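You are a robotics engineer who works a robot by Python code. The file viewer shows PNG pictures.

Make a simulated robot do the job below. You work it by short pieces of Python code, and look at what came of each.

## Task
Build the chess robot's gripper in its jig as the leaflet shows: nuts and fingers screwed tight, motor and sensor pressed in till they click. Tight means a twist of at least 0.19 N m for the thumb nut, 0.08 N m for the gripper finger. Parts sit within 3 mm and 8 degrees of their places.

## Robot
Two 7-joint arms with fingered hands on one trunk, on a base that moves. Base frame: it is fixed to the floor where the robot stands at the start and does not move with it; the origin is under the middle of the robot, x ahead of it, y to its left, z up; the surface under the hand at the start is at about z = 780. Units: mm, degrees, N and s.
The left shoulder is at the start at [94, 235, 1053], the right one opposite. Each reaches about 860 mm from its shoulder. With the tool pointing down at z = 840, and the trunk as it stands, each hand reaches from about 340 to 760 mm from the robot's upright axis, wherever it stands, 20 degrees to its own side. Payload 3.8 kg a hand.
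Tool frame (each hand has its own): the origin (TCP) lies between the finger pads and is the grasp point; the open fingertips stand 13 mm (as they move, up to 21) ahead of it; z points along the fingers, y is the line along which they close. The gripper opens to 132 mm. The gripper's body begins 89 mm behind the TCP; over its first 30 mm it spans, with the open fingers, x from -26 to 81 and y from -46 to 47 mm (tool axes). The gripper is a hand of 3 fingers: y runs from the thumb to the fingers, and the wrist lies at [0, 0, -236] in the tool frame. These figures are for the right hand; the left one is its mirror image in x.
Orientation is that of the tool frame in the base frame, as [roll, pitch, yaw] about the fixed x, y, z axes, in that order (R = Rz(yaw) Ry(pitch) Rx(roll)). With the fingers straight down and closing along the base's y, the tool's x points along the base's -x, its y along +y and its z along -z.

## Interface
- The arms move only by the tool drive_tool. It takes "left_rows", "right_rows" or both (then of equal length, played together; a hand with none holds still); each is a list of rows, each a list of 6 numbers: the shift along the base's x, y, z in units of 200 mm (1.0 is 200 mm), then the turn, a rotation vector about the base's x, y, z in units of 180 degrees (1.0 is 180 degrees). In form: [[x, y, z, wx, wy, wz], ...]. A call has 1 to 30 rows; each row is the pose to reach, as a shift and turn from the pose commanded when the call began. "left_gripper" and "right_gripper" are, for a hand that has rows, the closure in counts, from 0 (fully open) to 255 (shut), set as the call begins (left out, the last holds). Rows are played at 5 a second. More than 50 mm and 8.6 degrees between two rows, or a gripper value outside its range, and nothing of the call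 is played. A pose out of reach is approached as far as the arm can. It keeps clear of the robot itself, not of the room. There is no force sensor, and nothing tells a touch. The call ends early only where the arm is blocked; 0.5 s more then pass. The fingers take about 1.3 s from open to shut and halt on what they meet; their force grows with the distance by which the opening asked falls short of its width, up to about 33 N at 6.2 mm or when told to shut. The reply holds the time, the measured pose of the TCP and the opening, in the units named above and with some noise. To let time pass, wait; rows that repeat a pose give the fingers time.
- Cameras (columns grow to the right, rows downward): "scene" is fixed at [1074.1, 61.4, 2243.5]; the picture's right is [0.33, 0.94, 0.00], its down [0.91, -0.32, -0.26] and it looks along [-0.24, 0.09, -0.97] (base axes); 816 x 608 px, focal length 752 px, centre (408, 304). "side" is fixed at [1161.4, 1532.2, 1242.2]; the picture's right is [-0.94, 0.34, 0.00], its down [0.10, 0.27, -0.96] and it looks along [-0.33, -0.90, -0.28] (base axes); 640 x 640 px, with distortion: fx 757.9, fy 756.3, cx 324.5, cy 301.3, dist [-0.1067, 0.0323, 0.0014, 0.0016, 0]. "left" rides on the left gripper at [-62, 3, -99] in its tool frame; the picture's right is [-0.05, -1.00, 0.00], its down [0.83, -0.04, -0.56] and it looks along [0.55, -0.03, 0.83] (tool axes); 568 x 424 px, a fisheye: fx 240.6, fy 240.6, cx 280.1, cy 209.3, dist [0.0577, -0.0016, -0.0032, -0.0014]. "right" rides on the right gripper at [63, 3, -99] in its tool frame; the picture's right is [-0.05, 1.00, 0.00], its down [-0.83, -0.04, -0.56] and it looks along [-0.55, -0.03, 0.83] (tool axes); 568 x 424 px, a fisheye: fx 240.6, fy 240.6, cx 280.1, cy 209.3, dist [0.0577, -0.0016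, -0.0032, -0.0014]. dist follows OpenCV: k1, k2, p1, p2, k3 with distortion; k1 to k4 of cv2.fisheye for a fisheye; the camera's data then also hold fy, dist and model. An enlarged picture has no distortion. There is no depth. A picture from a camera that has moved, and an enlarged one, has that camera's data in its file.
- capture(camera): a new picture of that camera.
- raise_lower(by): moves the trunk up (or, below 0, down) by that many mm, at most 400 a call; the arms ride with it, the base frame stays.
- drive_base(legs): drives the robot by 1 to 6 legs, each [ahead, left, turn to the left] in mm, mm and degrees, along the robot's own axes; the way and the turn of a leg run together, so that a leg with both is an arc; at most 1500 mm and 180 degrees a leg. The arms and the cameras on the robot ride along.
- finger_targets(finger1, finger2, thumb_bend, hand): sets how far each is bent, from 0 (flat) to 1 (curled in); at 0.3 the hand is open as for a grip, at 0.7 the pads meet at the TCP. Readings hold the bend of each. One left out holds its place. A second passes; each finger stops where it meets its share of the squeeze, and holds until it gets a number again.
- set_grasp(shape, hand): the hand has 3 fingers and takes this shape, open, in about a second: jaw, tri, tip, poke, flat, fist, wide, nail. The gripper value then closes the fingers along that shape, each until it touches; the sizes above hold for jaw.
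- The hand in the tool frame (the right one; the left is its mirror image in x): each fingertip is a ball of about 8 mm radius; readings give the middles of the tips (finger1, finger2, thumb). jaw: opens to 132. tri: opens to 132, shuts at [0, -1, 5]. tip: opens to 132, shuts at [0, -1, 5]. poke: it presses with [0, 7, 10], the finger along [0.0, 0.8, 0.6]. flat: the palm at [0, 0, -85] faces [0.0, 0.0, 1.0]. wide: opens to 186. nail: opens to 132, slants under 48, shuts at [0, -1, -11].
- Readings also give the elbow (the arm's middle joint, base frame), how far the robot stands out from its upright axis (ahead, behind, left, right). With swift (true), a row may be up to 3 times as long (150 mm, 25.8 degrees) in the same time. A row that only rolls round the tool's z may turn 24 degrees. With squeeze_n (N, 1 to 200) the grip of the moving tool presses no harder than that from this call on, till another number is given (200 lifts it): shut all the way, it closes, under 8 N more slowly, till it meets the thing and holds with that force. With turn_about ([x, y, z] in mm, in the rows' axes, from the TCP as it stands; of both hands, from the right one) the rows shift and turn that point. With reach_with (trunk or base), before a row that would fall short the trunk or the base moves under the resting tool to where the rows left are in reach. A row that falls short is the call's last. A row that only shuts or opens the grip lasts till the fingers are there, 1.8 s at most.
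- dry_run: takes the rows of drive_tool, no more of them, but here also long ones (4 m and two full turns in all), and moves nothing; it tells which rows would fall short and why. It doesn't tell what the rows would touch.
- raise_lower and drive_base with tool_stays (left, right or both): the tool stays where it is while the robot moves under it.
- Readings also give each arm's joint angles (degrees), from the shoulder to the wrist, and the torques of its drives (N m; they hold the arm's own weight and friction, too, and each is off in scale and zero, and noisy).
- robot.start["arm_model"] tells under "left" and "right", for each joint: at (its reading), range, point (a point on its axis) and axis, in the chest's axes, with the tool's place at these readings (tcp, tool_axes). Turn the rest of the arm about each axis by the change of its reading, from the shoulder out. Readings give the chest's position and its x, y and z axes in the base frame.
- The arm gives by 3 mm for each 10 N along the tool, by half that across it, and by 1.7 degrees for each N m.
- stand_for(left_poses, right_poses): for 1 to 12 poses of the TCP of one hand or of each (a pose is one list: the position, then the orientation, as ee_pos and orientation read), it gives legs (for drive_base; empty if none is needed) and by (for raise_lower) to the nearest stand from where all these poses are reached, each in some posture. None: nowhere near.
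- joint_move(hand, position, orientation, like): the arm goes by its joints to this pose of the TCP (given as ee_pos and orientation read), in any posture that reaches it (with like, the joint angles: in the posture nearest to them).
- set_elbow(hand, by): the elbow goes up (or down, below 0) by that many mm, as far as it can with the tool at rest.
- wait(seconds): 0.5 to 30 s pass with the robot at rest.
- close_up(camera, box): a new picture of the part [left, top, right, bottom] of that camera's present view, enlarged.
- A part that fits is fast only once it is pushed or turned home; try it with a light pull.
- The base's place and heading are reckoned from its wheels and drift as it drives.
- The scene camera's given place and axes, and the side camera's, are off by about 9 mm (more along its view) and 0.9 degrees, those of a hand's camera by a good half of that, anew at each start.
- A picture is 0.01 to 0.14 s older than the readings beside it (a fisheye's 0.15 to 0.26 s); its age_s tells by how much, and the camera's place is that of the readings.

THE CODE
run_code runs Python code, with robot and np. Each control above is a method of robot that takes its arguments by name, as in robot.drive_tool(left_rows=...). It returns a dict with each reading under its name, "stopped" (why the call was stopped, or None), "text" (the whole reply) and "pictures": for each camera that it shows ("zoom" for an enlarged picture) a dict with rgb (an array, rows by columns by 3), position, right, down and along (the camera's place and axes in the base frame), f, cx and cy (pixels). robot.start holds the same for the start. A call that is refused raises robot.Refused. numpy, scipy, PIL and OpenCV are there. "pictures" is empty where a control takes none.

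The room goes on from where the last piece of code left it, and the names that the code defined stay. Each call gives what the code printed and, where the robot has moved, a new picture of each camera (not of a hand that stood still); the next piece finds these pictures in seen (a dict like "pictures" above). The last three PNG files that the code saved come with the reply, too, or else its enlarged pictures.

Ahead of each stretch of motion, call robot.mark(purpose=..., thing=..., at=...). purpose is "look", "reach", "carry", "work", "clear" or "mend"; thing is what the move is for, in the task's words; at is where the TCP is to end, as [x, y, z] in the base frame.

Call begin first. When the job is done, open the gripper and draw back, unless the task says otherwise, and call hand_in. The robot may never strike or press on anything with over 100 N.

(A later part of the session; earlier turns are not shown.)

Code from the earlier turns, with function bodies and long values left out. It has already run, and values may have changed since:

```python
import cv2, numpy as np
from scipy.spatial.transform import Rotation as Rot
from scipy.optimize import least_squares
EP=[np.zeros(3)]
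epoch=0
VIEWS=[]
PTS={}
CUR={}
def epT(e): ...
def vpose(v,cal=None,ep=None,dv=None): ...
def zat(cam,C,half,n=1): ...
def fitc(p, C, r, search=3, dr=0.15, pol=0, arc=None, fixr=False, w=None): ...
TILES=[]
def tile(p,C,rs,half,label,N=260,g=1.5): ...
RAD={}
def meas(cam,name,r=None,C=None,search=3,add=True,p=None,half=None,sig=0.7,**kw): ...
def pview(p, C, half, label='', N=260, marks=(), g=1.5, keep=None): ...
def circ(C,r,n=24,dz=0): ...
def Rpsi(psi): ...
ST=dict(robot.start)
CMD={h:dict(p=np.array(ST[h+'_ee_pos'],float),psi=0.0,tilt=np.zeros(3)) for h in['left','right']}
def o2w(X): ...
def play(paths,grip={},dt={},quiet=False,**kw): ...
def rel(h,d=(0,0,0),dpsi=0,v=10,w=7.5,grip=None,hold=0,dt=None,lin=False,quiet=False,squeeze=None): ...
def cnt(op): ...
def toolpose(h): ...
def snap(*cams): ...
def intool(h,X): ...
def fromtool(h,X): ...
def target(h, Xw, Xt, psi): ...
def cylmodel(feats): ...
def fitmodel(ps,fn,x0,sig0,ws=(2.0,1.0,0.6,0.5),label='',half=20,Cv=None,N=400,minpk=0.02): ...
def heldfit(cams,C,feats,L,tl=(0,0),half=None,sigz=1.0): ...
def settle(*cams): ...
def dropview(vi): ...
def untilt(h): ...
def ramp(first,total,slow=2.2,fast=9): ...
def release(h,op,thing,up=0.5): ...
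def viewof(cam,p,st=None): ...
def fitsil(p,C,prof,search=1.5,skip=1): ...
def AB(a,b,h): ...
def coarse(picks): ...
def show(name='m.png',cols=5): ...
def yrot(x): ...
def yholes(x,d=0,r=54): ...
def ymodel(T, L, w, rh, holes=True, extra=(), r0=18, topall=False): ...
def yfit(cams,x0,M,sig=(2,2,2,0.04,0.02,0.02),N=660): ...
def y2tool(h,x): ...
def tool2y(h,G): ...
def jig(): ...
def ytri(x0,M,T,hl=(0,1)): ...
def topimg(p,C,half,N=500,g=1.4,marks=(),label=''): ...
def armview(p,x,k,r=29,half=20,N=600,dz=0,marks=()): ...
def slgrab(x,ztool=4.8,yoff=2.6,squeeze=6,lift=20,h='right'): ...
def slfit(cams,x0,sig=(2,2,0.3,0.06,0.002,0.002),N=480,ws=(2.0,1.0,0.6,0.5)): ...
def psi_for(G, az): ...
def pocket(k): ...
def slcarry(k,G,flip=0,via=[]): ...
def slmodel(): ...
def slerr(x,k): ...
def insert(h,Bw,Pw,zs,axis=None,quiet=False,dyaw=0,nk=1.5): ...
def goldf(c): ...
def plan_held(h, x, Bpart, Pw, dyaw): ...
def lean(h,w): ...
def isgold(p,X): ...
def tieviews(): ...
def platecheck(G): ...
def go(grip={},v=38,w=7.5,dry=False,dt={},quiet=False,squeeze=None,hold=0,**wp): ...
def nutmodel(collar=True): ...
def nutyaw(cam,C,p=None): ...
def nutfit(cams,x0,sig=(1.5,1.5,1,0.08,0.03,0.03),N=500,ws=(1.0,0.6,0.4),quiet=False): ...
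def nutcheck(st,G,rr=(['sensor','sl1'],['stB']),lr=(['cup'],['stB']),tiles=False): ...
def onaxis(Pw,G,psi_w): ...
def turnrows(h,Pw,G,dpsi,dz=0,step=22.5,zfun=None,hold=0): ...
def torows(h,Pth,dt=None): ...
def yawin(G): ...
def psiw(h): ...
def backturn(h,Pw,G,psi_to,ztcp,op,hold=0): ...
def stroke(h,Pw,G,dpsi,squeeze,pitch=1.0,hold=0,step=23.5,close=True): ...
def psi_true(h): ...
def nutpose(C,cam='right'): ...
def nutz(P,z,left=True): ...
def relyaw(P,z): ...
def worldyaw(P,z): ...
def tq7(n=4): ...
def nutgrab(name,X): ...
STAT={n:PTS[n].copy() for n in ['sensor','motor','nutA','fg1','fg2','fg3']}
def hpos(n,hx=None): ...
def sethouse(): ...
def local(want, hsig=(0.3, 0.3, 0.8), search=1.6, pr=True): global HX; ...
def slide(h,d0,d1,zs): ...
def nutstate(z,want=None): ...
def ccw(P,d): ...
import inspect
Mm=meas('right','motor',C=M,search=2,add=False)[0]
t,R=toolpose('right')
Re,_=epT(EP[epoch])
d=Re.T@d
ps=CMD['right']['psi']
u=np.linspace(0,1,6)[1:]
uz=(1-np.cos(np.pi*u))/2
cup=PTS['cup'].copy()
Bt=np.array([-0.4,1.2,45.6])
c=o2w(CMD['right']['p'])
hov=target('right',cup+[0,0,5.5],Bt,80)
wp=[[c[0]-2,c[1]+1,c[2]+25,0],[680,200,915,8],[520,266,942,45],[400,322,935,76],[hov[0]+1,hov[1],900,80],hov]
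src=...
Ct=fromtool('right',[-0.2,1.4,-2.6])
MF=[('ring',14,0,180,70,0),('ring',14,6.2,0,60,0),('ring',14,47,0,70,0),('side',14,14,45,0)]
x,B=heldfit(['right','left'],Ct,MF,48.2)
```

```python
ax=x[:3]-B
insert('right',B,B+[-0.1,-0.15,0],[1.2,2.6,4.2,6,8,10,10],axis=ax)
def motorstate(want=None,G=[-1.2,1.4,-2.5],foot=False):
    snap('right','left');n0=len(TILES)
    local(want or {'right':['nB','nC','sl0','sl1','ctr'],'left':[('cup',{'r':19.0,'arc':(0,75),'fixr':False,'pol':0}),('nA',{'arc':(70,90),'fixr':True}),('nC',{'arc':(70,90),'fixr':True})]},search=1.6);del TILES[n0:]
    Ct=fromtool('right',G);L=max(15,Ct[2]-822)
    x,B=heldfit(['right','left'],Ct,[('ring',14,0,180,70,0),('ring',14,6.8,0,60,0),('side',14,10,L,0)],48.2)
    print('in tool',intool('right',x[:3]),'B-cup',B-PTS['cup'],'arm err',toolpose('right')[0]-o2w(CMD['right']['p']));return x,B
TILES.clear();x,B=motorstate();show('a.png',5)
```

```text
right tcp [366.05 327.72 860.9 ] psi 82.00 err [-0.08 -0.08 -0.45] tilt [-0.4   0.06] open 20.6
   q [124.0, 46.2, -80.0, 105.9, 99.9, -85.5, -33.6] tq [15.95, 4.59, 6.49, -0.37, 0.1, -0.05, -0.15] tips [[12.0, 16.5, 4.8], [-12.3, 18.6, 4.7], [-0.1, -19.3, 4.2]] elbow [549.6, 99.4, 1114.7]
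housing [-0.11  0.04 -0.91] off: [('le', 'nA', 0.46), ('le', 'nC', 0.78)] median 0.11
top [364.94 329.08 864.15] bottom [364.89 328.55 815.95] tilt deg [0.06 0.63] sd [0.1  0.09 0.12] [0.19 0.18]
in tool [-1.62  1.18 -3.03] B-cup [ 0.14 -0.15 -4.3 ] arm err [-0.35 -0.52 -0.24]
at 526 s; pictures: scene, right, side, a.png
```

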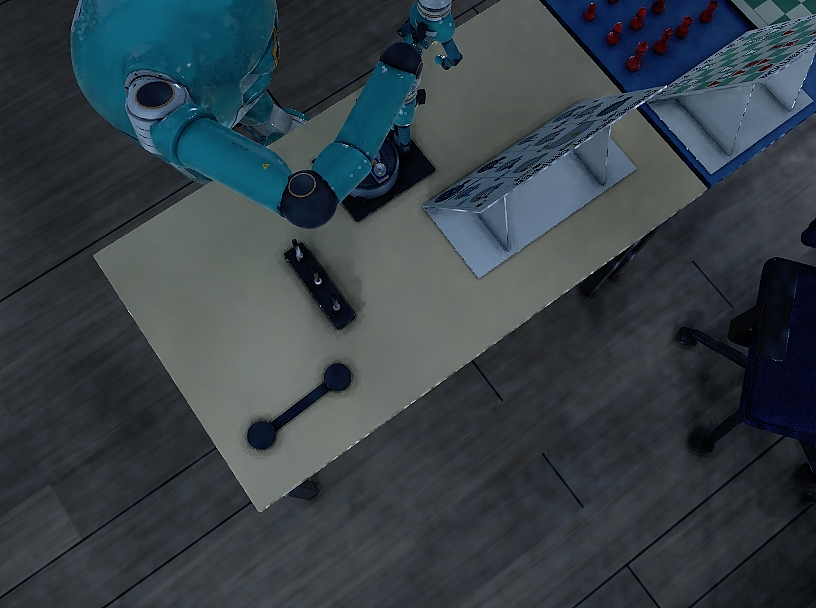

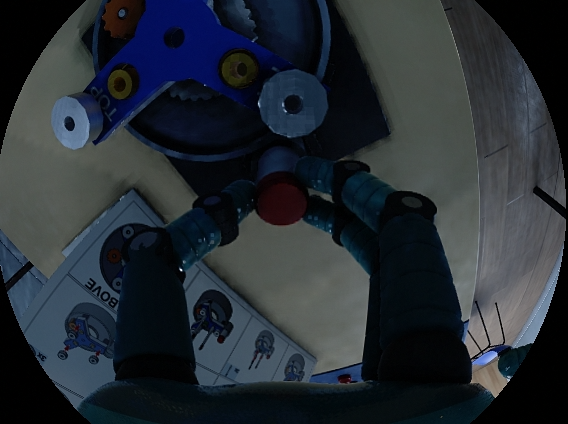

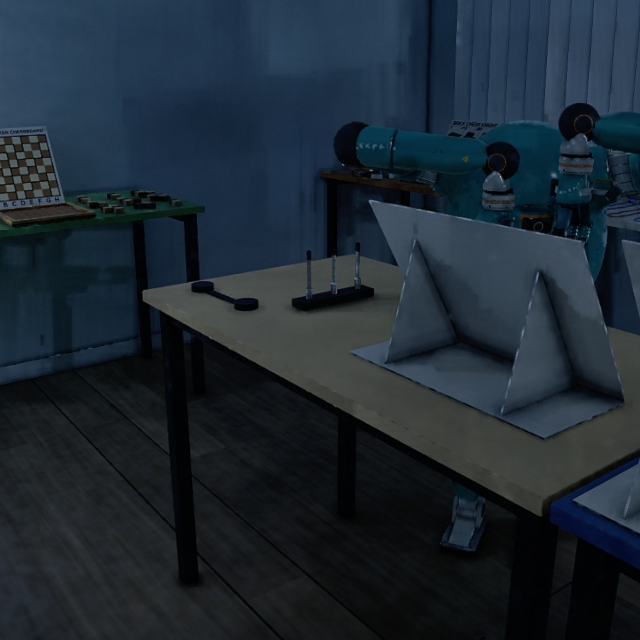

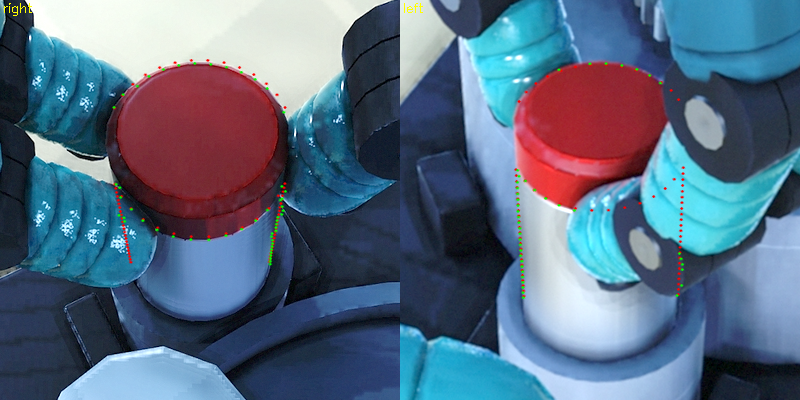

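```python
lv=[v for v in VIEWS if v['cam']=='left'][-3:]
for v in lv: print(vpose(v)[0],Rot.from_matrix(vpose(v)[1]).as_rotvec(degrees=True),v['dv'])
LPOSE=vpose(lv[-2])
def pin(cam,pose):
    v=VIEWS[viewof(cam,CUR[cam])]
    def res(dv):
        pos,R=vpose(v,dv=dv);return np.concatenate([pos-pose[0],Rot.from_matrix(R@pose[1].T).as_rotvec(degrees=True)])
    v['dv']=least_squares(res,np.zeros(6)).x
def motorstate(G=[-1.2,1.4,-2.5],want=None):
    snap('right','left');n0=len(TILES);pin('left',LPOSE)
    local(want or {'right':['nB','nC','sl0','sl1','ctr']},search=1.6);del TILES[n0:]
    Ct=fromtool('right',G);L=max(15,Ct[2]-824)
    x,B=heldfit(['right','left'],Ct,[('ring',14,0,180,70,0),('ring',14,6.8,0,60,0),('side',14,10,L,0)],48.2)
    print('in tool',intool('right',x[:3]),'B-cup',B-PTS['cup'],'arm err',toolpose('right')[0]-o2w(CMD['right']['p']));return x,B
TILES.clear();x,B=motorstate()
robot.mark(purpose='work',thing='motor',at=[364.7,328.5,853.])
c=CMD['right']['p'].copy()
play({'right':np.array([[*(c-[0,0,z]),CMD['right']['psi']] for z in [0.5,2,4,6,8,9.5,11,12,12,12]])},{'right':255},squeeze_n=30)
x,B=motorstate();show('a.png',4)
```

```text
[ 238.1   476.99 1036.19] [139.93  45.62  13.77] [-0.06  0.32 -0.25  0.02  0.01  0.01]
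[ 237.85  477.08 1036.7 ] [139.92  45.64  13.79] [-0.17  0.5   0.29 -0.02  0.01 -0.  ]
[ 237.93  477.15 1036.94] [139.91  45.66  13.8 ] [-0.08  0.54  0.53 -0.01  0.01  0.03]
housing [-0.06  0.05 -0.85] off: [] median 0.10
top [364.5  329.34 864.5 ] bottom [364.92 328.24 816.31] tilt deg [-0.49  1.31] sd [0.07 0.08 0.09] [0.15 0.18]
in tool [-1.79  1.67 -3.37] B-cup [ 0.2  -0.44 -3.94] arm err [-0.33 -0.5  -0.24]
right tcp [363.72 326.9  852.9 ] psi 82.10 err [-2.38 -0.98  3.55] tilt [-0.68  0.2 ] open 20.3
   q [124.0, 46.3, -81.0, 106.1, 99.4, -84.3, -33.6] tq [13.51, 4.24, 4.42, -0.63, -0.4, 0.64, -0.23] tips [[12.5, 14.8, 4.3], [-12.7, 17.1, 4.8], [0.2, -18.3, 2.8]] elbow [552.9, 102.8, 1108.2]
housing [-0.1   0.04 -0.88] off: [] median 0.10
top [364.28 330.22 856.48] bottom [365.09 328.64 808.31] tilt deg [-0.97  1.88] sd [0.11 0.11 0.09] [0.28 0.26]
in tool [-2.71  1.89 -3.32] B-cup [  0.39  -0.04 -11.94] arm err [-0.5  -0.55  3.78]
at 528 s; pictures: scene, right, side, a.png
```

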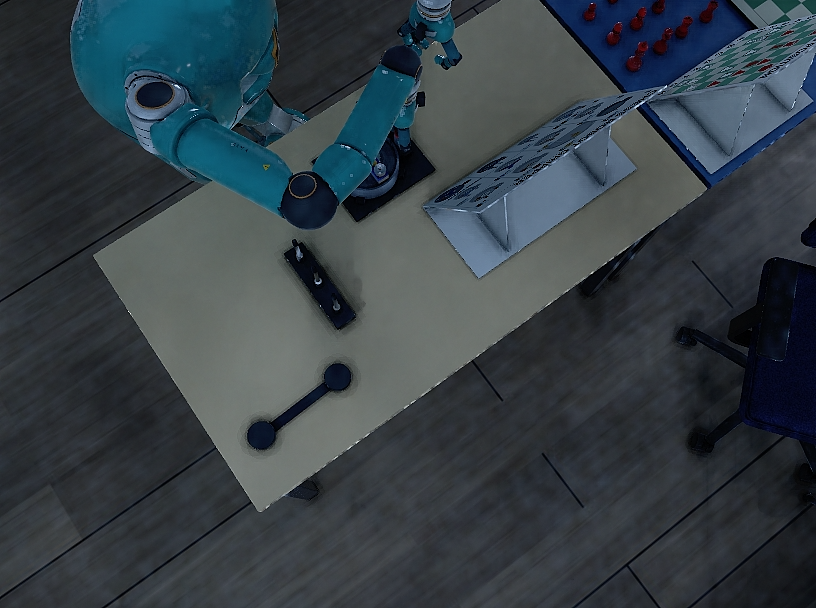

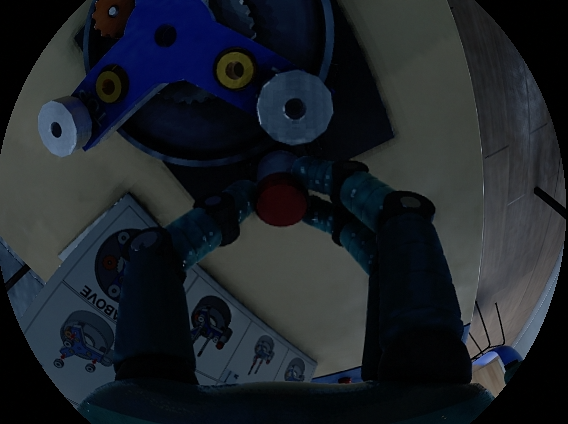

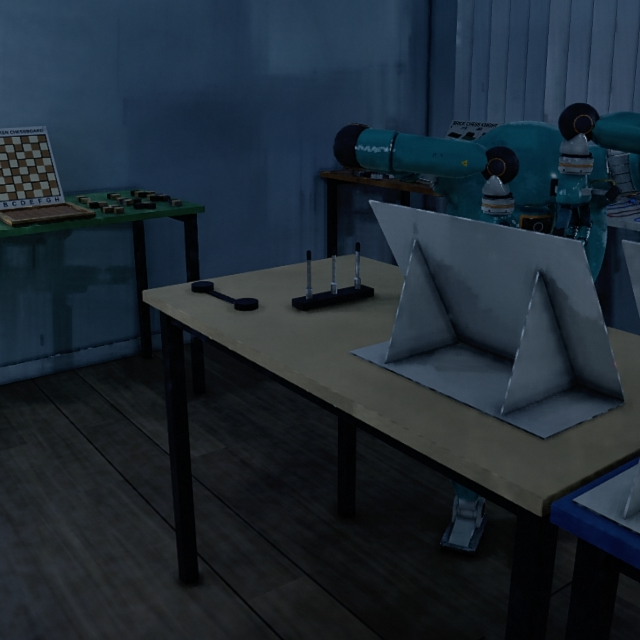

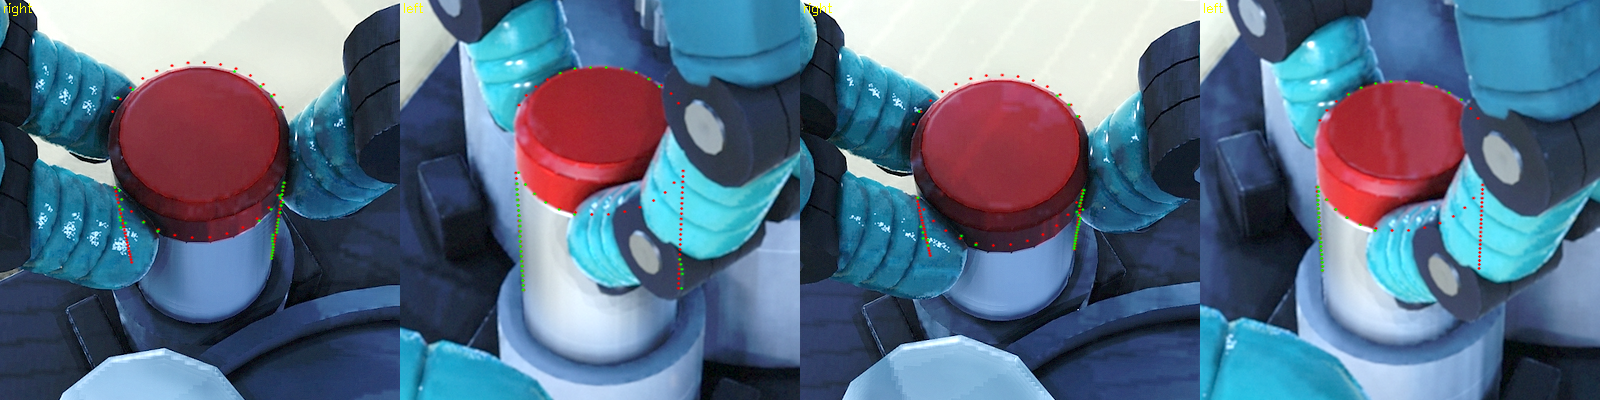

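```python
def zfit(cam,C,feats,L,half=26,sxy=0.05):
    p=zat(cam,np.array(C)-[0,0,L/2],L/2+20,n=2)
    x,sd=fitmodel([p],cylmodel(feats),[*C,0,0],np.array([sxy,sxy,2,0.002,0.002]),half=half,ws=(2.5,1.2,0.6,0.5));return x,sd
TILES.clear()
for cam in ['right','left']:
    x,sd=zfit(cam,[*PTS['cup'][:2],856],[('ring',14,0,180,70,0),('ring',14,6.8,0,60,0),('side',14,10,30,0)],30);print(cam,x[:3],sd[:3])
p=zat('left',PTS['cup'],26,n=3);pview(p,PTS['cup']+[0,0,5],26,'l',N=400,marks=[circ(PTS['cup'],19,48),circ(PTS['cup'],14.4,48)])
p=zat('right',PTS['cup'],26,n=3);pview(p,PTS['cup']+[0,0,5],26,'r',N=400,marks=[circ(PTS['cup'],19,48),circ(PTS['cup'],14.4,48)],g=2.2)
show('a.png',4)
```

```text
right [364.73 328.68 889.51] [0.05 0.05 0.14]
left [364.75 328.72 854.58] [0.07 0.07 0.14]
at 528 s; pictures: a.png
```

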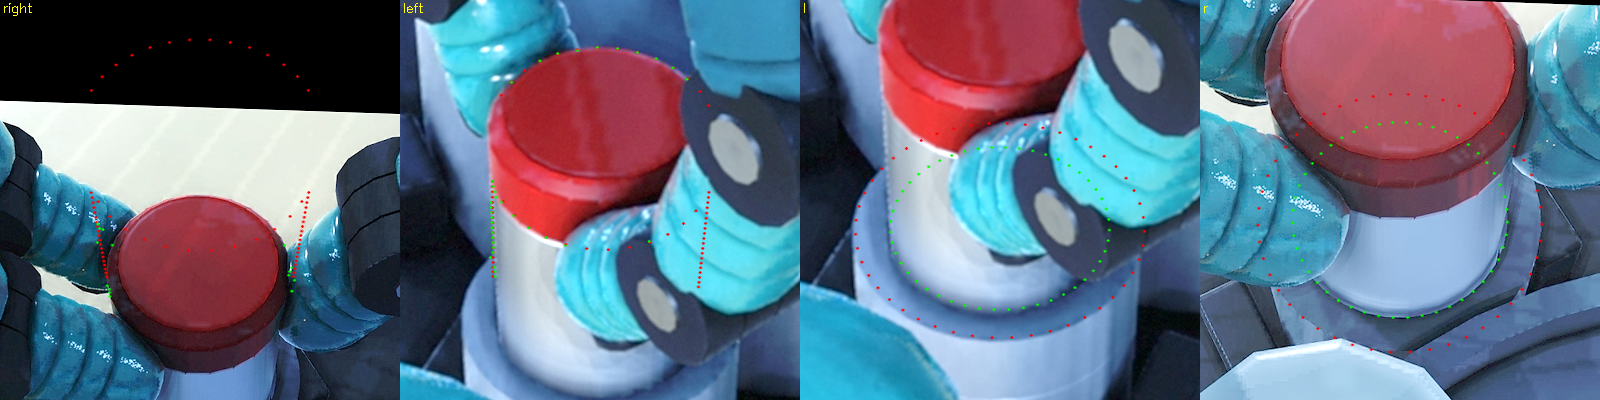

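```python
TILES.clear()
MZ=[('ring',14,0,180,70,0),('ring',14,6.8,0,60,0)]
def mz(z0):
    snap('right','left');n0=len(TILES);pin('left',LPOSE);local({'right':['nB','nC','sl0','sl1','ctr']},search=1.6);del TILES[n0:]
    out=[]
    for cam in ['right','left']:
        p=zat(cam,[*PTS['cup'][:2],z0-5],26,n=2)
        x,sd=fitmodel([p],cylmodel(MZ),[*PTS['cup'][:2],z0,0,0],np.array([0.25,0.25,1,0.002,0.002]),half=22,ws=(1.2,0.8,0.5));out.append(x[:3])
    t=toolpose('right')[0];print('rim',out,'tcp',t,'arm err',t-o2w(CMD['right']['p']));return out
mz(854.6)
c=CMD['right']['p'].copy()
play({'right':np.array([[*(c-[0,0,z]),CMD['right']['psi']] for z in [1.5,3,4.3,5.2,5.2,5.2]])})
mz(854.5);show('a.png',4)
```

```text
housing [-0.14  0.04 -0.86] off: [] median 0.10
rim [array([364.39, 328.99, 856.23]), array([364.63, 330.22, 856.68])] tcp [365.61 327.23 853.14] arm err [-0.53 -0.56  3.78]
right tcp [364.64 327.47 852.8 ] psi 82.10 err [-1.48 -0.38  8.65] tilt [-0.45  0.37] open 20.2
   q [123.9, 46.2, -81.0, 106.2, 99.1, -84.2, -33.5] tq [9.9, 1.57, 1.92, -0.57, -0.71, 0.95, -0.19] tips [[12.5, 14.8, 4.3], [-12.7, 17.1, 4.8], [0.2, -18.3, 2.8]] elbow [548.6, 103.4, 1110.2]
housing [-0.18 -0.01 -0.83] off: [] median 0.09
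rim [array([364.45, 329.06, 855.92]), array([364.6 , 331.42, 857.1 ])] tcp [365.39 327.19 852.28] arm err [-0.75 -0.6   8.13]
at 529 s; pictures: scene, side, a.png
```

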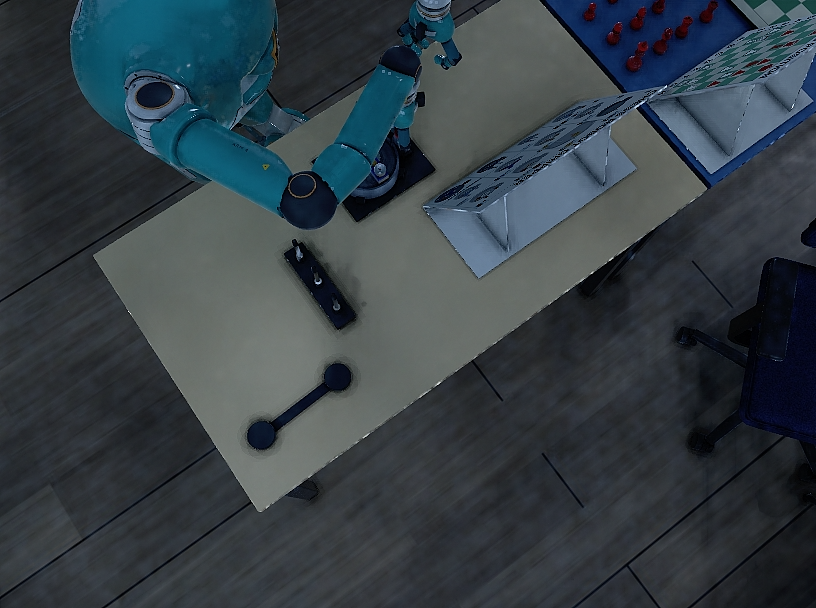

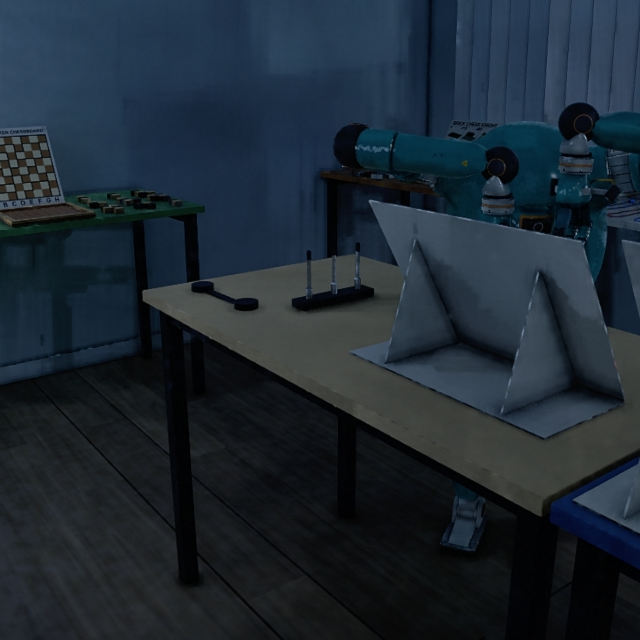

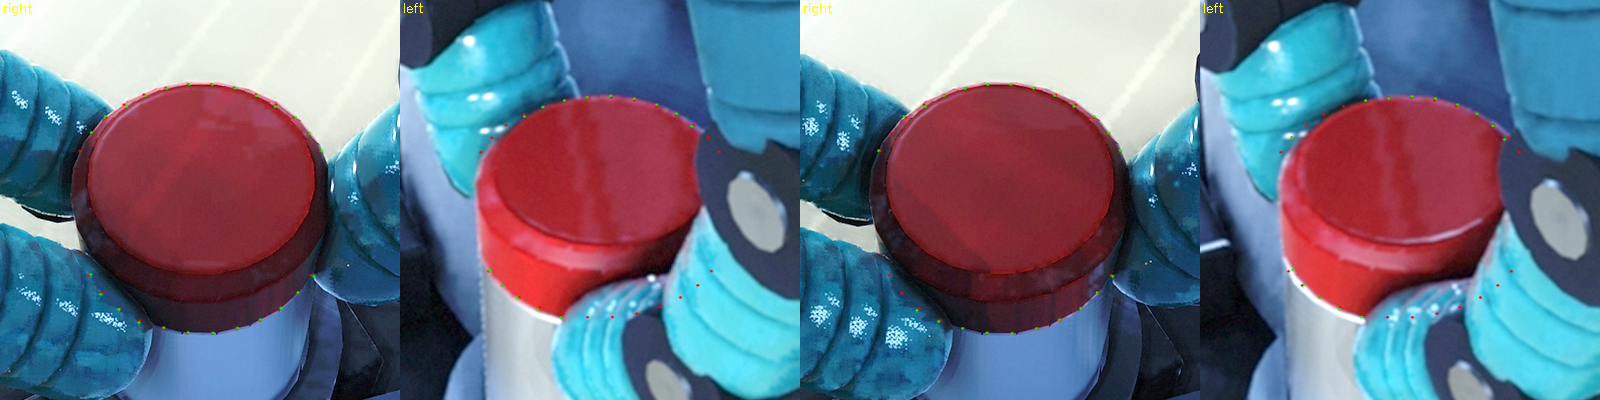

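```python
TILES.clear()
def lview(C,half,lab,N=500,marks=()):
    p=zat('left',C,half+4,n=3);pview(p,C,half,lab,N=N,marks=marks)
Cv=PTS['cup']+[0,0,16];mk=[circ(PTS['cup'],19,48),circ([*PTS['cup'][:2],856.1],14,48)]
lview(Cv,36,'pressed',marks=mk)
c=CMD['right']['p'].copy()
play({'right':np.array([[*(c+[0,0,z]),CMD['right']['psi']] for z in [3,7,9.5,11,12,12,12]])})
snap('left','right');pin('left',LPOSE);lview(Cv,36,'pulled',marks=mk)
mz(856);show('a.png',4)
```

```text
right tcp [365.42 326.84 853.  ] psi 82.00 err [-0.68 -0.98 -3.15] tilt [-0.41 -0.04] open 20.1
   q [124.1, 46.1, -80.8, 106.0, 99.6, -84.8, -33.5] tq [18.17, 4.8, 8.27, -1.63, -0.3, 0.48, -0.17] tips [[12.5, 14.8, 4.3], [-12.7, 17.1, 4.8], [0.2, -18.3, 2.8]] elbow [552.3, 103.3, 1111.5]
housing [-0.13  0.01 -0.88] off: [] median 0.09
rim [array([364.46, 328.82, 856.35]), array([364.68, 328.87, 855.92])] tcp [365.55 327.06 853.66] arm err [-0.58 -0.73 -2.5 ]
at 531 s; pictures: scene, side, a.png
```

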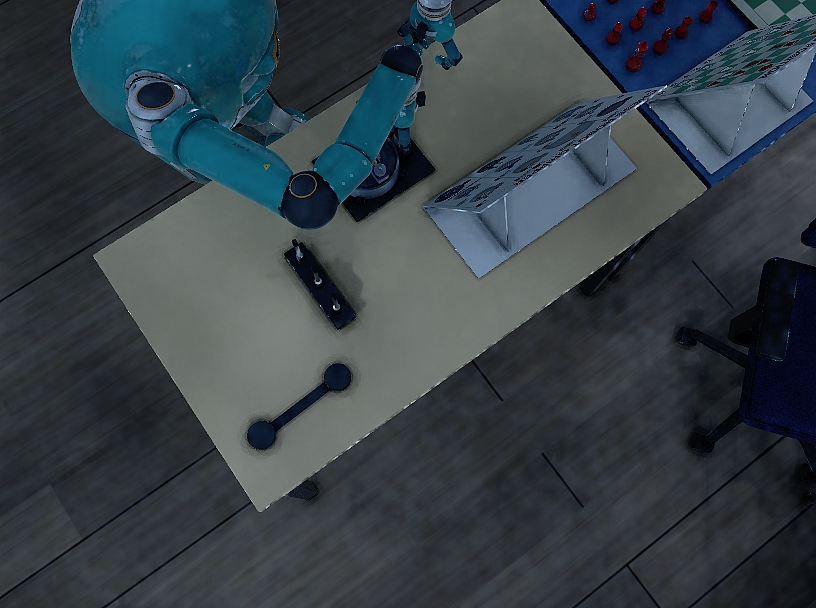

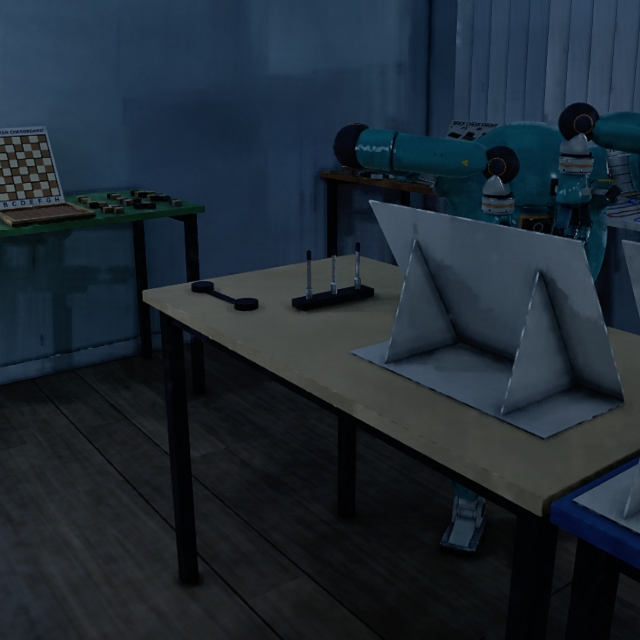

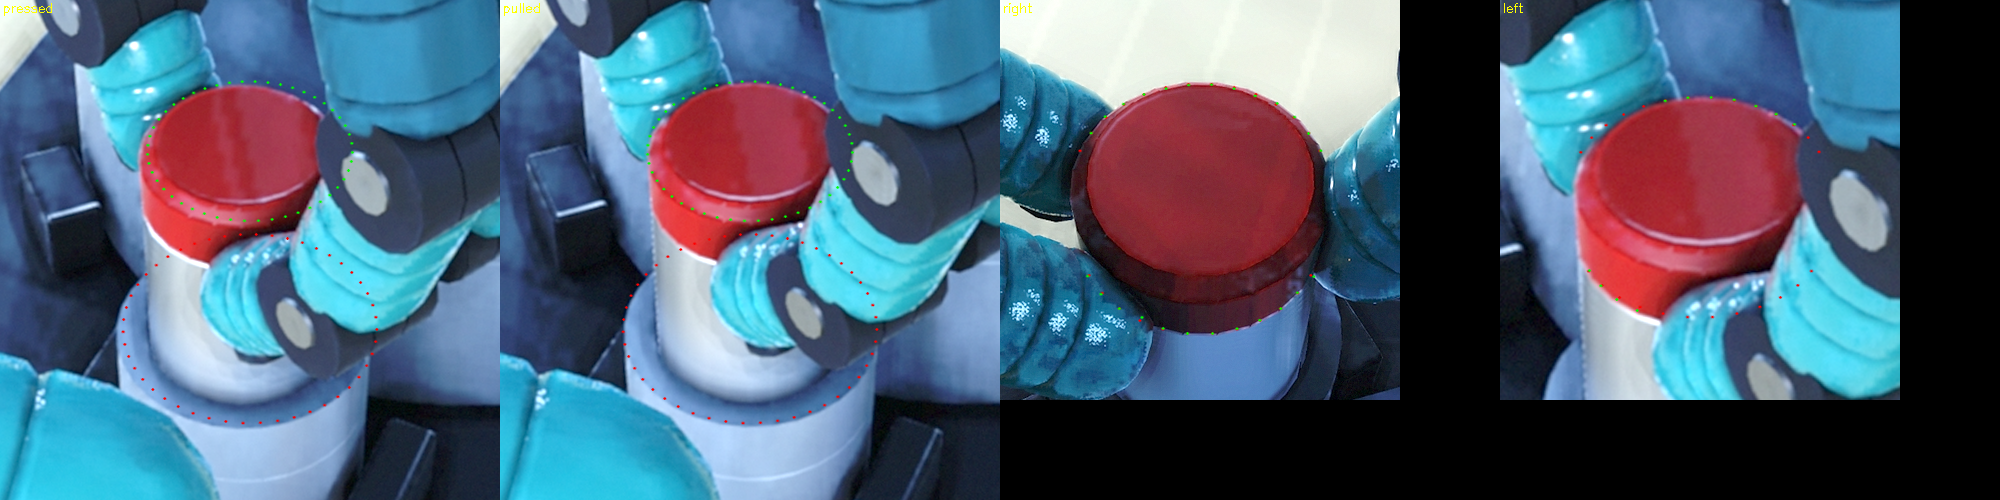

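```python
S=STAT['sensor'].copy();c=o2w(CMD['right']['p']);ps=psiw('right')
for pp in [80,100,120,140]:
    hov=target('right',S+[0,0,26],[0,2,0],pp)
    wp=[[c[0],c[1],c[2]+25,ps],[c[0]+8,c[1]-15,915,ps+3],[420,190,912,pp-5],[hov[0],hov[1]+4,870,pp],hov,[hov[0],hov[1],803,pp]]
    go(right=wp,dry=True,w=8.3)
print(ST['chest position'],ST['robot x, y, heading'])
```

```text
12 rows; every row is in reach
12 rows; every row is in reach
13 rows; every row is in reach
15 rows; every row is in reach
[88.7, 10.2, 1045.9] [57.7, -27.2, 51.8]
at 531 s; pictures: scene, side
```

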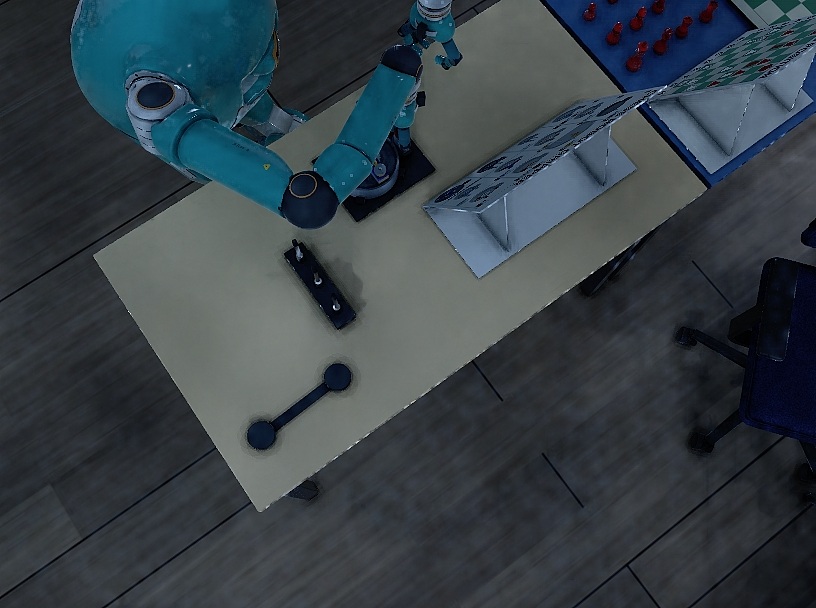

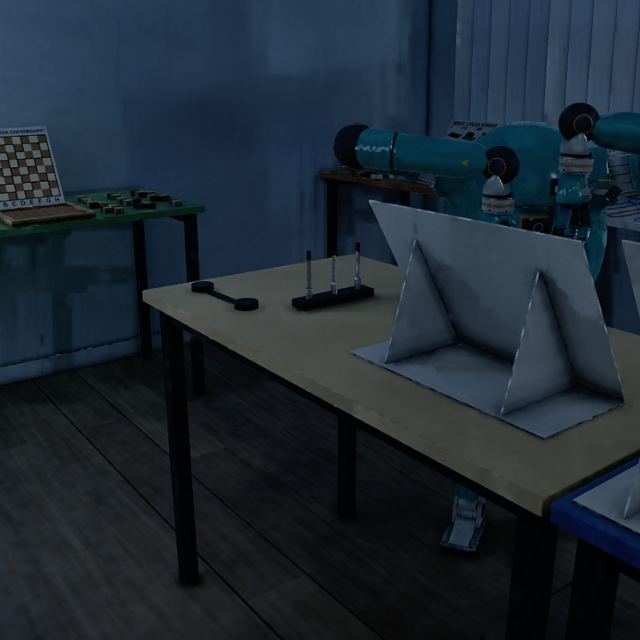

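```python
robot.mark(purpose='clear',thing='motor',at=[float(c[0]),float(c[1]),900.])
rel('right',[0,0,-2.2],grip=cnt(38),hold=2,quiet=True)
c=o2w(CMD['right']['p']);pp=118
hov=target('right',S+[0,0,24],[0,2,0],pp)
wp=[[c[0],c[1]+1,c[2]+28,ps],[c[0]+6,c[1]-14,915,ps+3],[400,240,920,98],[428,158,900,pp-3],[hov[0],hov[1]+4,860,pp],hov]
robot.mark(purpose='reach',thing='sensor',at=[float(S[0]),float(S[1]),804.])
go(right=wp,grip={'right':cnt(36)},w=8.3,v=34,hold=4)
snap('right','left','scene');TILES.clear()
C,r=meas('right','sensor',C=S,search=3,add=False);print(C-S,r)
p=zat('right',S-[0,0,10],30,n=3);pview(p,S-[0,0,10],26,'sensor',N=700,marks=[circ(C,10),circ(C,10,dz=-14),circ(C,18,dz=-14),circ(C,18,dz=-22.9)],g=2)
show('a.png',2)
```

```text
right tcp [438.45 118.35 828.3 ] psi 119.50 err [-0.41  0.3   1.4 ] tilt [-0.57 -0.21] open 36.2
   q [100.8, 84.0, -64.4, 144.0, 95.6, -85.7, -73.1] tq [9.83, 4.64, 4.43, 0.23, 0.08, -0.06, -0.17] tips [[12.1, 26.7, 5.5], [-11.2, 26.1, 5.1], [-0.9, -27.5, 4.1]] elbow [626.6, -111.0, 1081.7]
[-0.44 -0.04  0.  ] 5.944478613952316
at 535 s; pictures: scene, right, side, a.png
```

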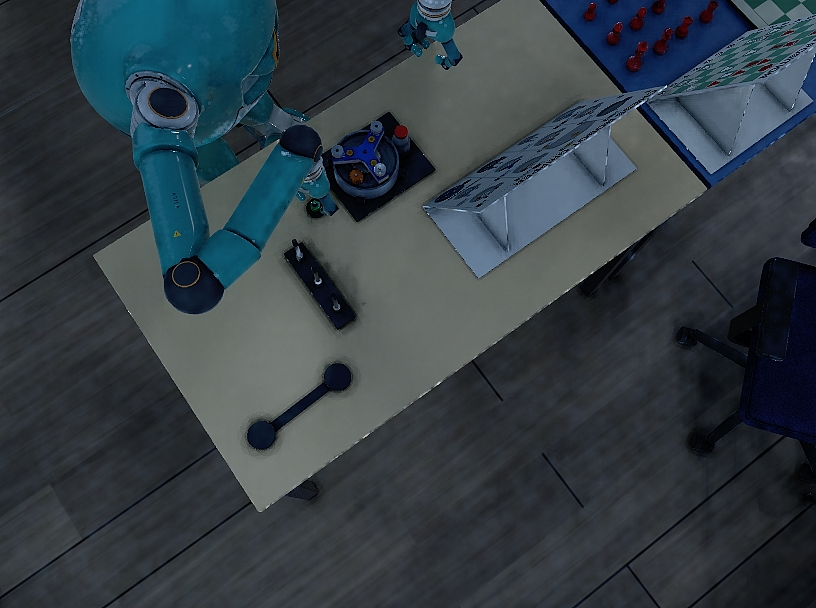

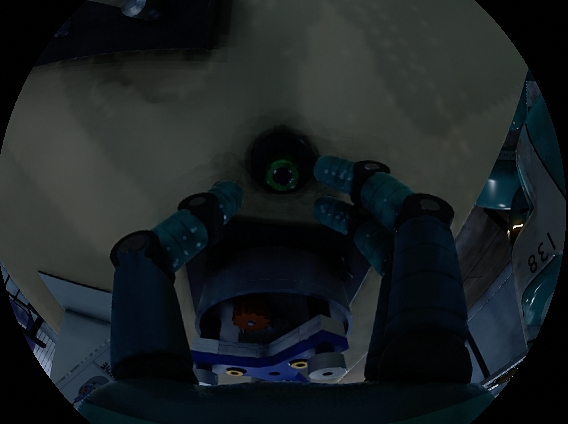

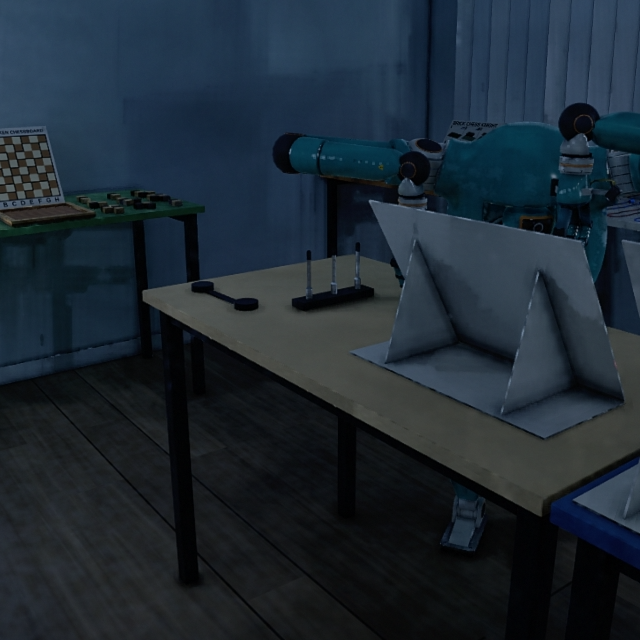

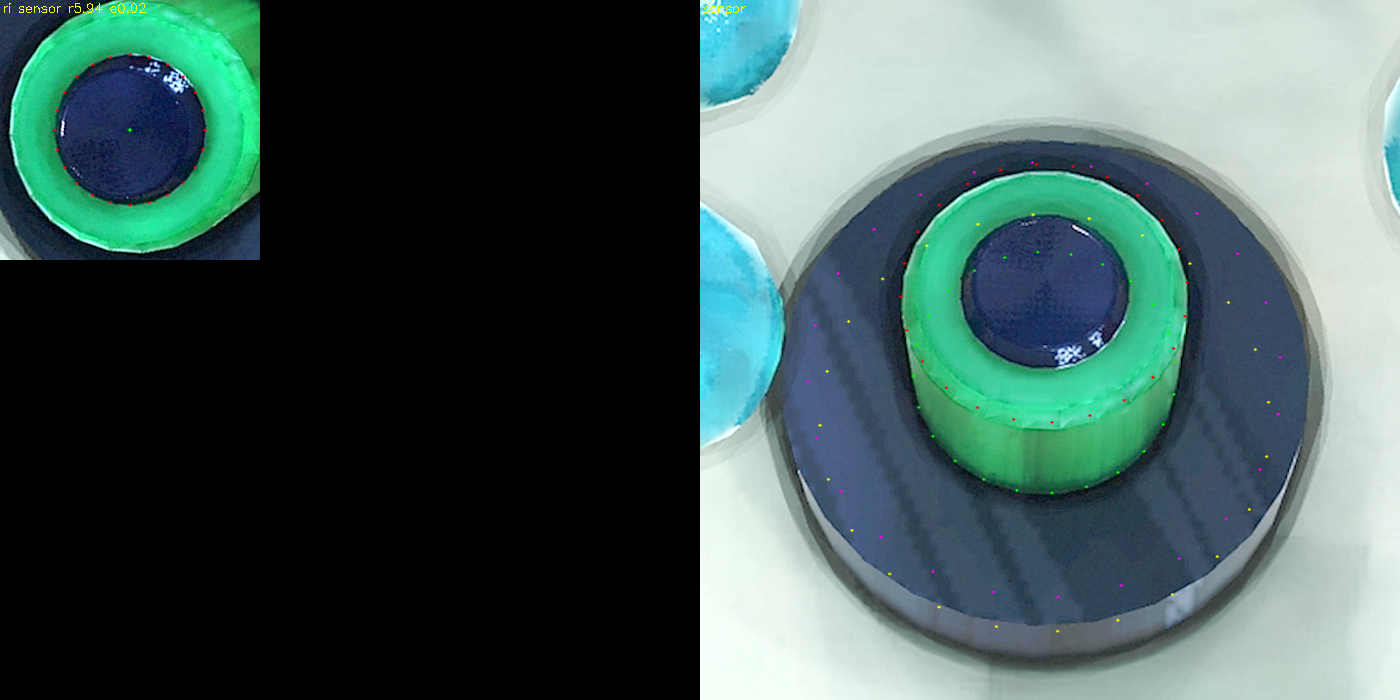

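```python
TILES.clear()
p=zat('right',S-[0,0,10],26,n=4)
cam=p['position'];print(cam)
def zr(nm,z,r,arc,pol=0,search=1.0):
    C2,r2,e=fitc(p,[C[0],C[1],z],r,search=search,arc=arc,dr=0.04,pol=pol)
    # slide along the ray until the centre is on the axis
    d=C2-cam;h=np.array([C[0],C[1]])-cam[:2];k=(h@d[:2])/(d[:2]@d[:2]);print(nm,'at z',z,'off',(C2-C)[:2],'r %.2f'%r2,'-> on axis z %.2f r %.2f'%(cam[2]+k*d[2],r2*k),'e %.2f'%e);tile(p,C2,[r2],r*1.3+2,nm,N=400,g=2)
zr('lens',802.9,5.94,None,-1);zr('rim far',801.6,10,(180,95));zr('foot',789,10,(0,65));zr('disc top',788,20,(0,50));zr('disc far',788,20,(180,80));zr('disc foot',780,20,(0,50))
show('a.png',3)
```

```text
[464.63  62.63 929.83]
lens at z 802.9 off [-0.    0.01] r 5.94 -> on axis z 802.93 r 5.94 e 0.03
rim far at z 801.6 off [-0.05  0.13] r 10.05 -> on axis z 801.90 r 10.03 e 0.02
foot at z 789 off [ 0.14 -0.2 ] r 9.84 -> on axis z 788.45 r 9.87 e 0.03
disc top at z 788 off [-0.12  0.29] r 20.14 -> on axis z 788.72 r 20.03 e 0.03
disc far at z 788 off [0.06 0.04] r 20.59 -> on axis z 788.02 r 20.59 e 0.14
disc foot at z 780 off [ 0.54 -1.02] r 20.33 -> on axis z 777.12 r 20.72 e 0.08
at 535 s; pictures: a.png
```

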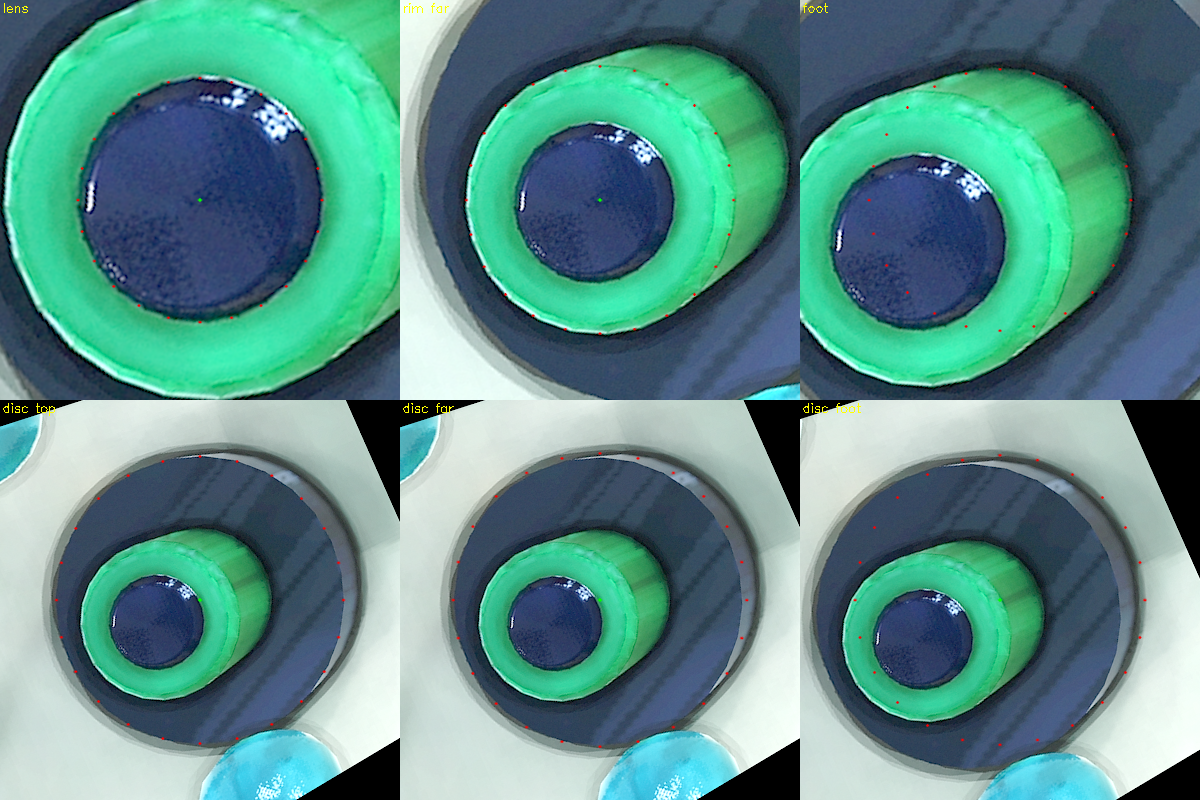

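```python
TILES.clear();STAT.pop('sensor');Sm=C.copy()
t,R=toolpose('right');e=t-o2w(CMD['right']['p']);print('arm err',e)
d=np.array([Sm[0],Sm[1],0])-Rpsi(118).apply([0,2.3,0])+[0,0,803.8]-(t-0.5*e);print(d)
Re,_=epT(EP[epoch]);d=Re.T@d;c=CMD['right']['p'].copy();ps=CMD['right']['psi']
u=np.linspace(0,1,6)[1:];uz=(1-np.cos(np.pi*u))/2
play({'right':np.array([[*(c+d*np.array([min(1,2.2*a),min(1,2.2*a),b_])),ps] for a,b_ in zip(u,uz)])},quiet=True)
rel('right',[0,0,0],grip=255,squeeze=10,hold=2)
snap('right')
C,r=meas('right','sensor',C=Sm,search=3,add=False);print('lens',C,r,'in tool',intool('right',C),'tcp',toolpose('right')[0])
p=zat('right',Sm-[0,0,7],26,n=3);pview(p,Sm-[0,0,7],24,'sensor',N=700,marks=[circ(C,10,dz=-1),circ(C,10,dz=-14.4)],g=2)
show('a.png',2)
```

```text
arm err [0.11 0.08 0.45]
[ -0.23   0.06 -23.33]
right tcp [438.04 117.96 803.5 ] psi 119.50 err [-0.58 -0.15 -0.07] tilt [-0.48 -0.16] open 12.1
   q [90.7, 80.9, -59.1, 144.0, 89.6, -87.6, -72.4] tq [9.15, 5.76, 4.21, 0.42, 0.16, -0.05, -0.1] tips [[11.8, 15.1, 4.7], [-12.5, 15.2, 4.8], [0.3, -12.9, 3.5]] elbow [626.2, -111.4, 1049.2]
lens [434.51 116.5  802.9 ] 5.954577899614987 in tool [-0.49  3.99  0.53] tcp [438.27 117.92 803.39]
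at 539 s; pictures: scene, right, side, a.png
```

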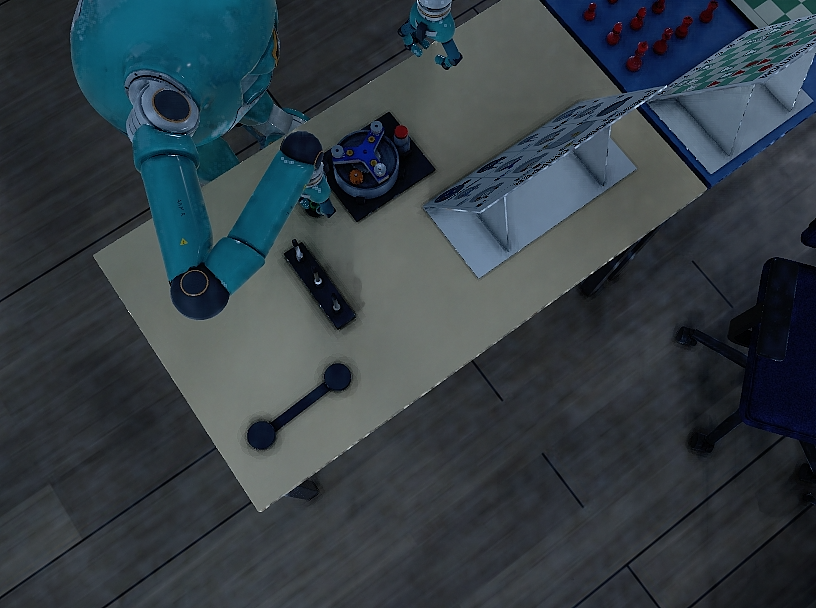

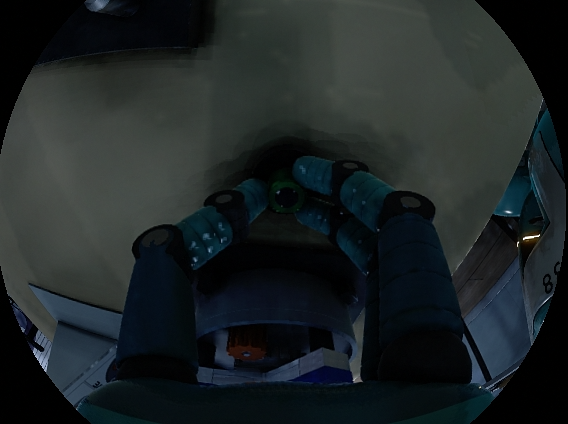

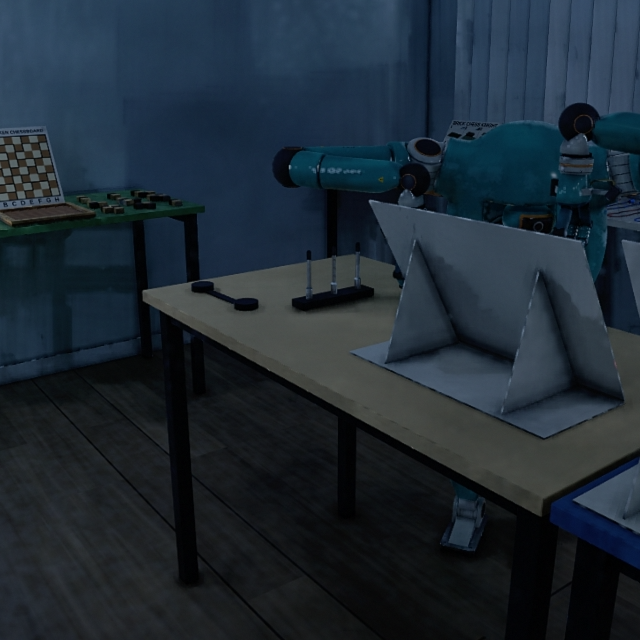

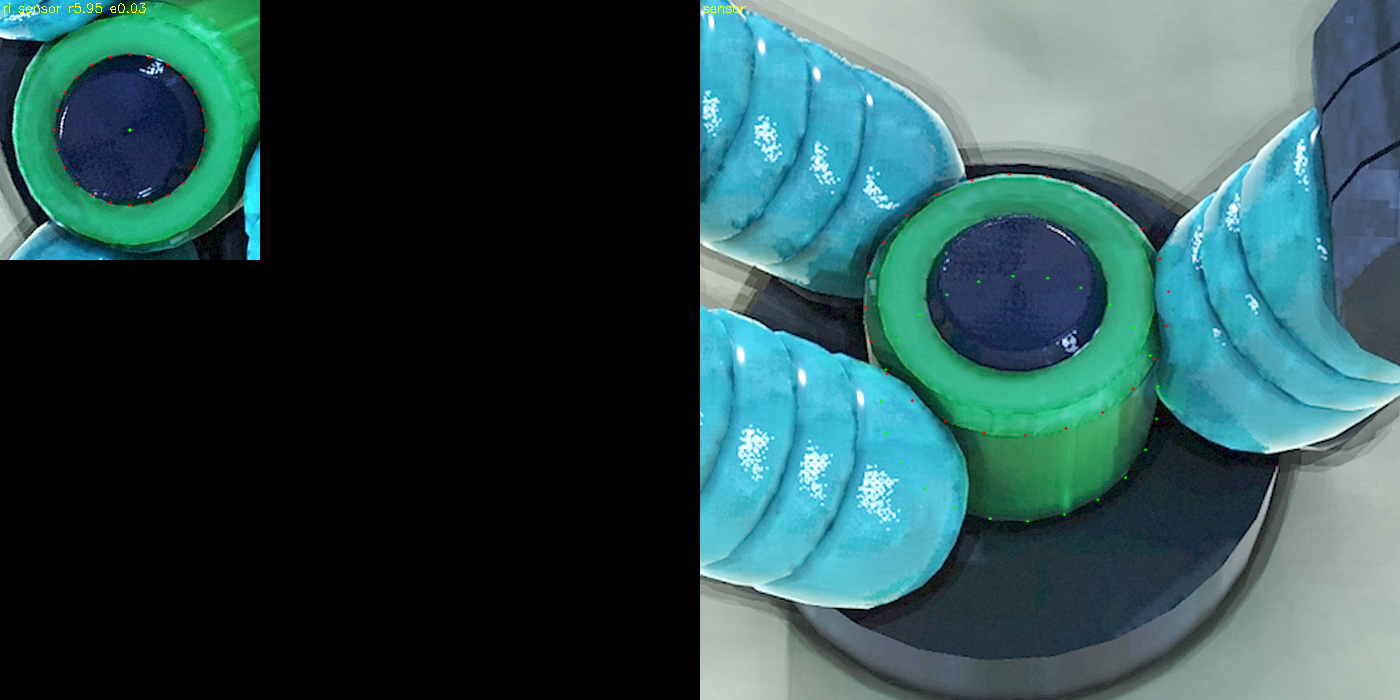

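```python
ctr=PTS['ctr'].copy();print(ctr)
robot.mark(purpose='carry',thing='sensor',at=[float(ctr[0]),float(ctr[1]),880.])
c=CMD['right']['p'].copy();ps=CMD['right']['psi']
play({'right':np.array([[*(c+[0,0,z]),ps] for z in [1.5,4.5,9,15,21,25,25]])})
snap('right');TILES.clear()
Ct=fromtool('right',[-0.5,3.7,0.5])
C,r=meas('right','sensor',C=Ct,search=3,add=False);print('lens',C,r,'in tool',intool('right',C))
p=zat('right',Ct-[0,0,15],36,n=3);pview(p,Ct-[0,0,15],34,'sensor',N=700,marks=[circ(C,10,dz=-1),circ(C,10,dz=-14.4)],g=2)
show('a.png',2)
```

```text
[387.83 244.09 864.1 ]
right tcp [438.54 118.14 828.1 ] psi 119.50 err [-0.08  0.05 -0.47] tilt [-0.62 -0.12] open 10.9
   q [90.7, 80.9, -53.1, 143.7, 94.5, -91.2, -72.6] tq [9.26, 5.48, 4.31, -0.37, 0.09, -0.08, -0.18] tips [[11.8, 15.1, 4.7], [-12.5, 15.2, 4.8], [0.3, -12.9, 3.5]] elbow [625.9, -111.0, 1053.5]
lens [435.08 116.8  827.82] 5.96329893951318 in tool [-0.33  3.86  0.5 ]
at 540 s; pictures: scene, right, side, a.png
```

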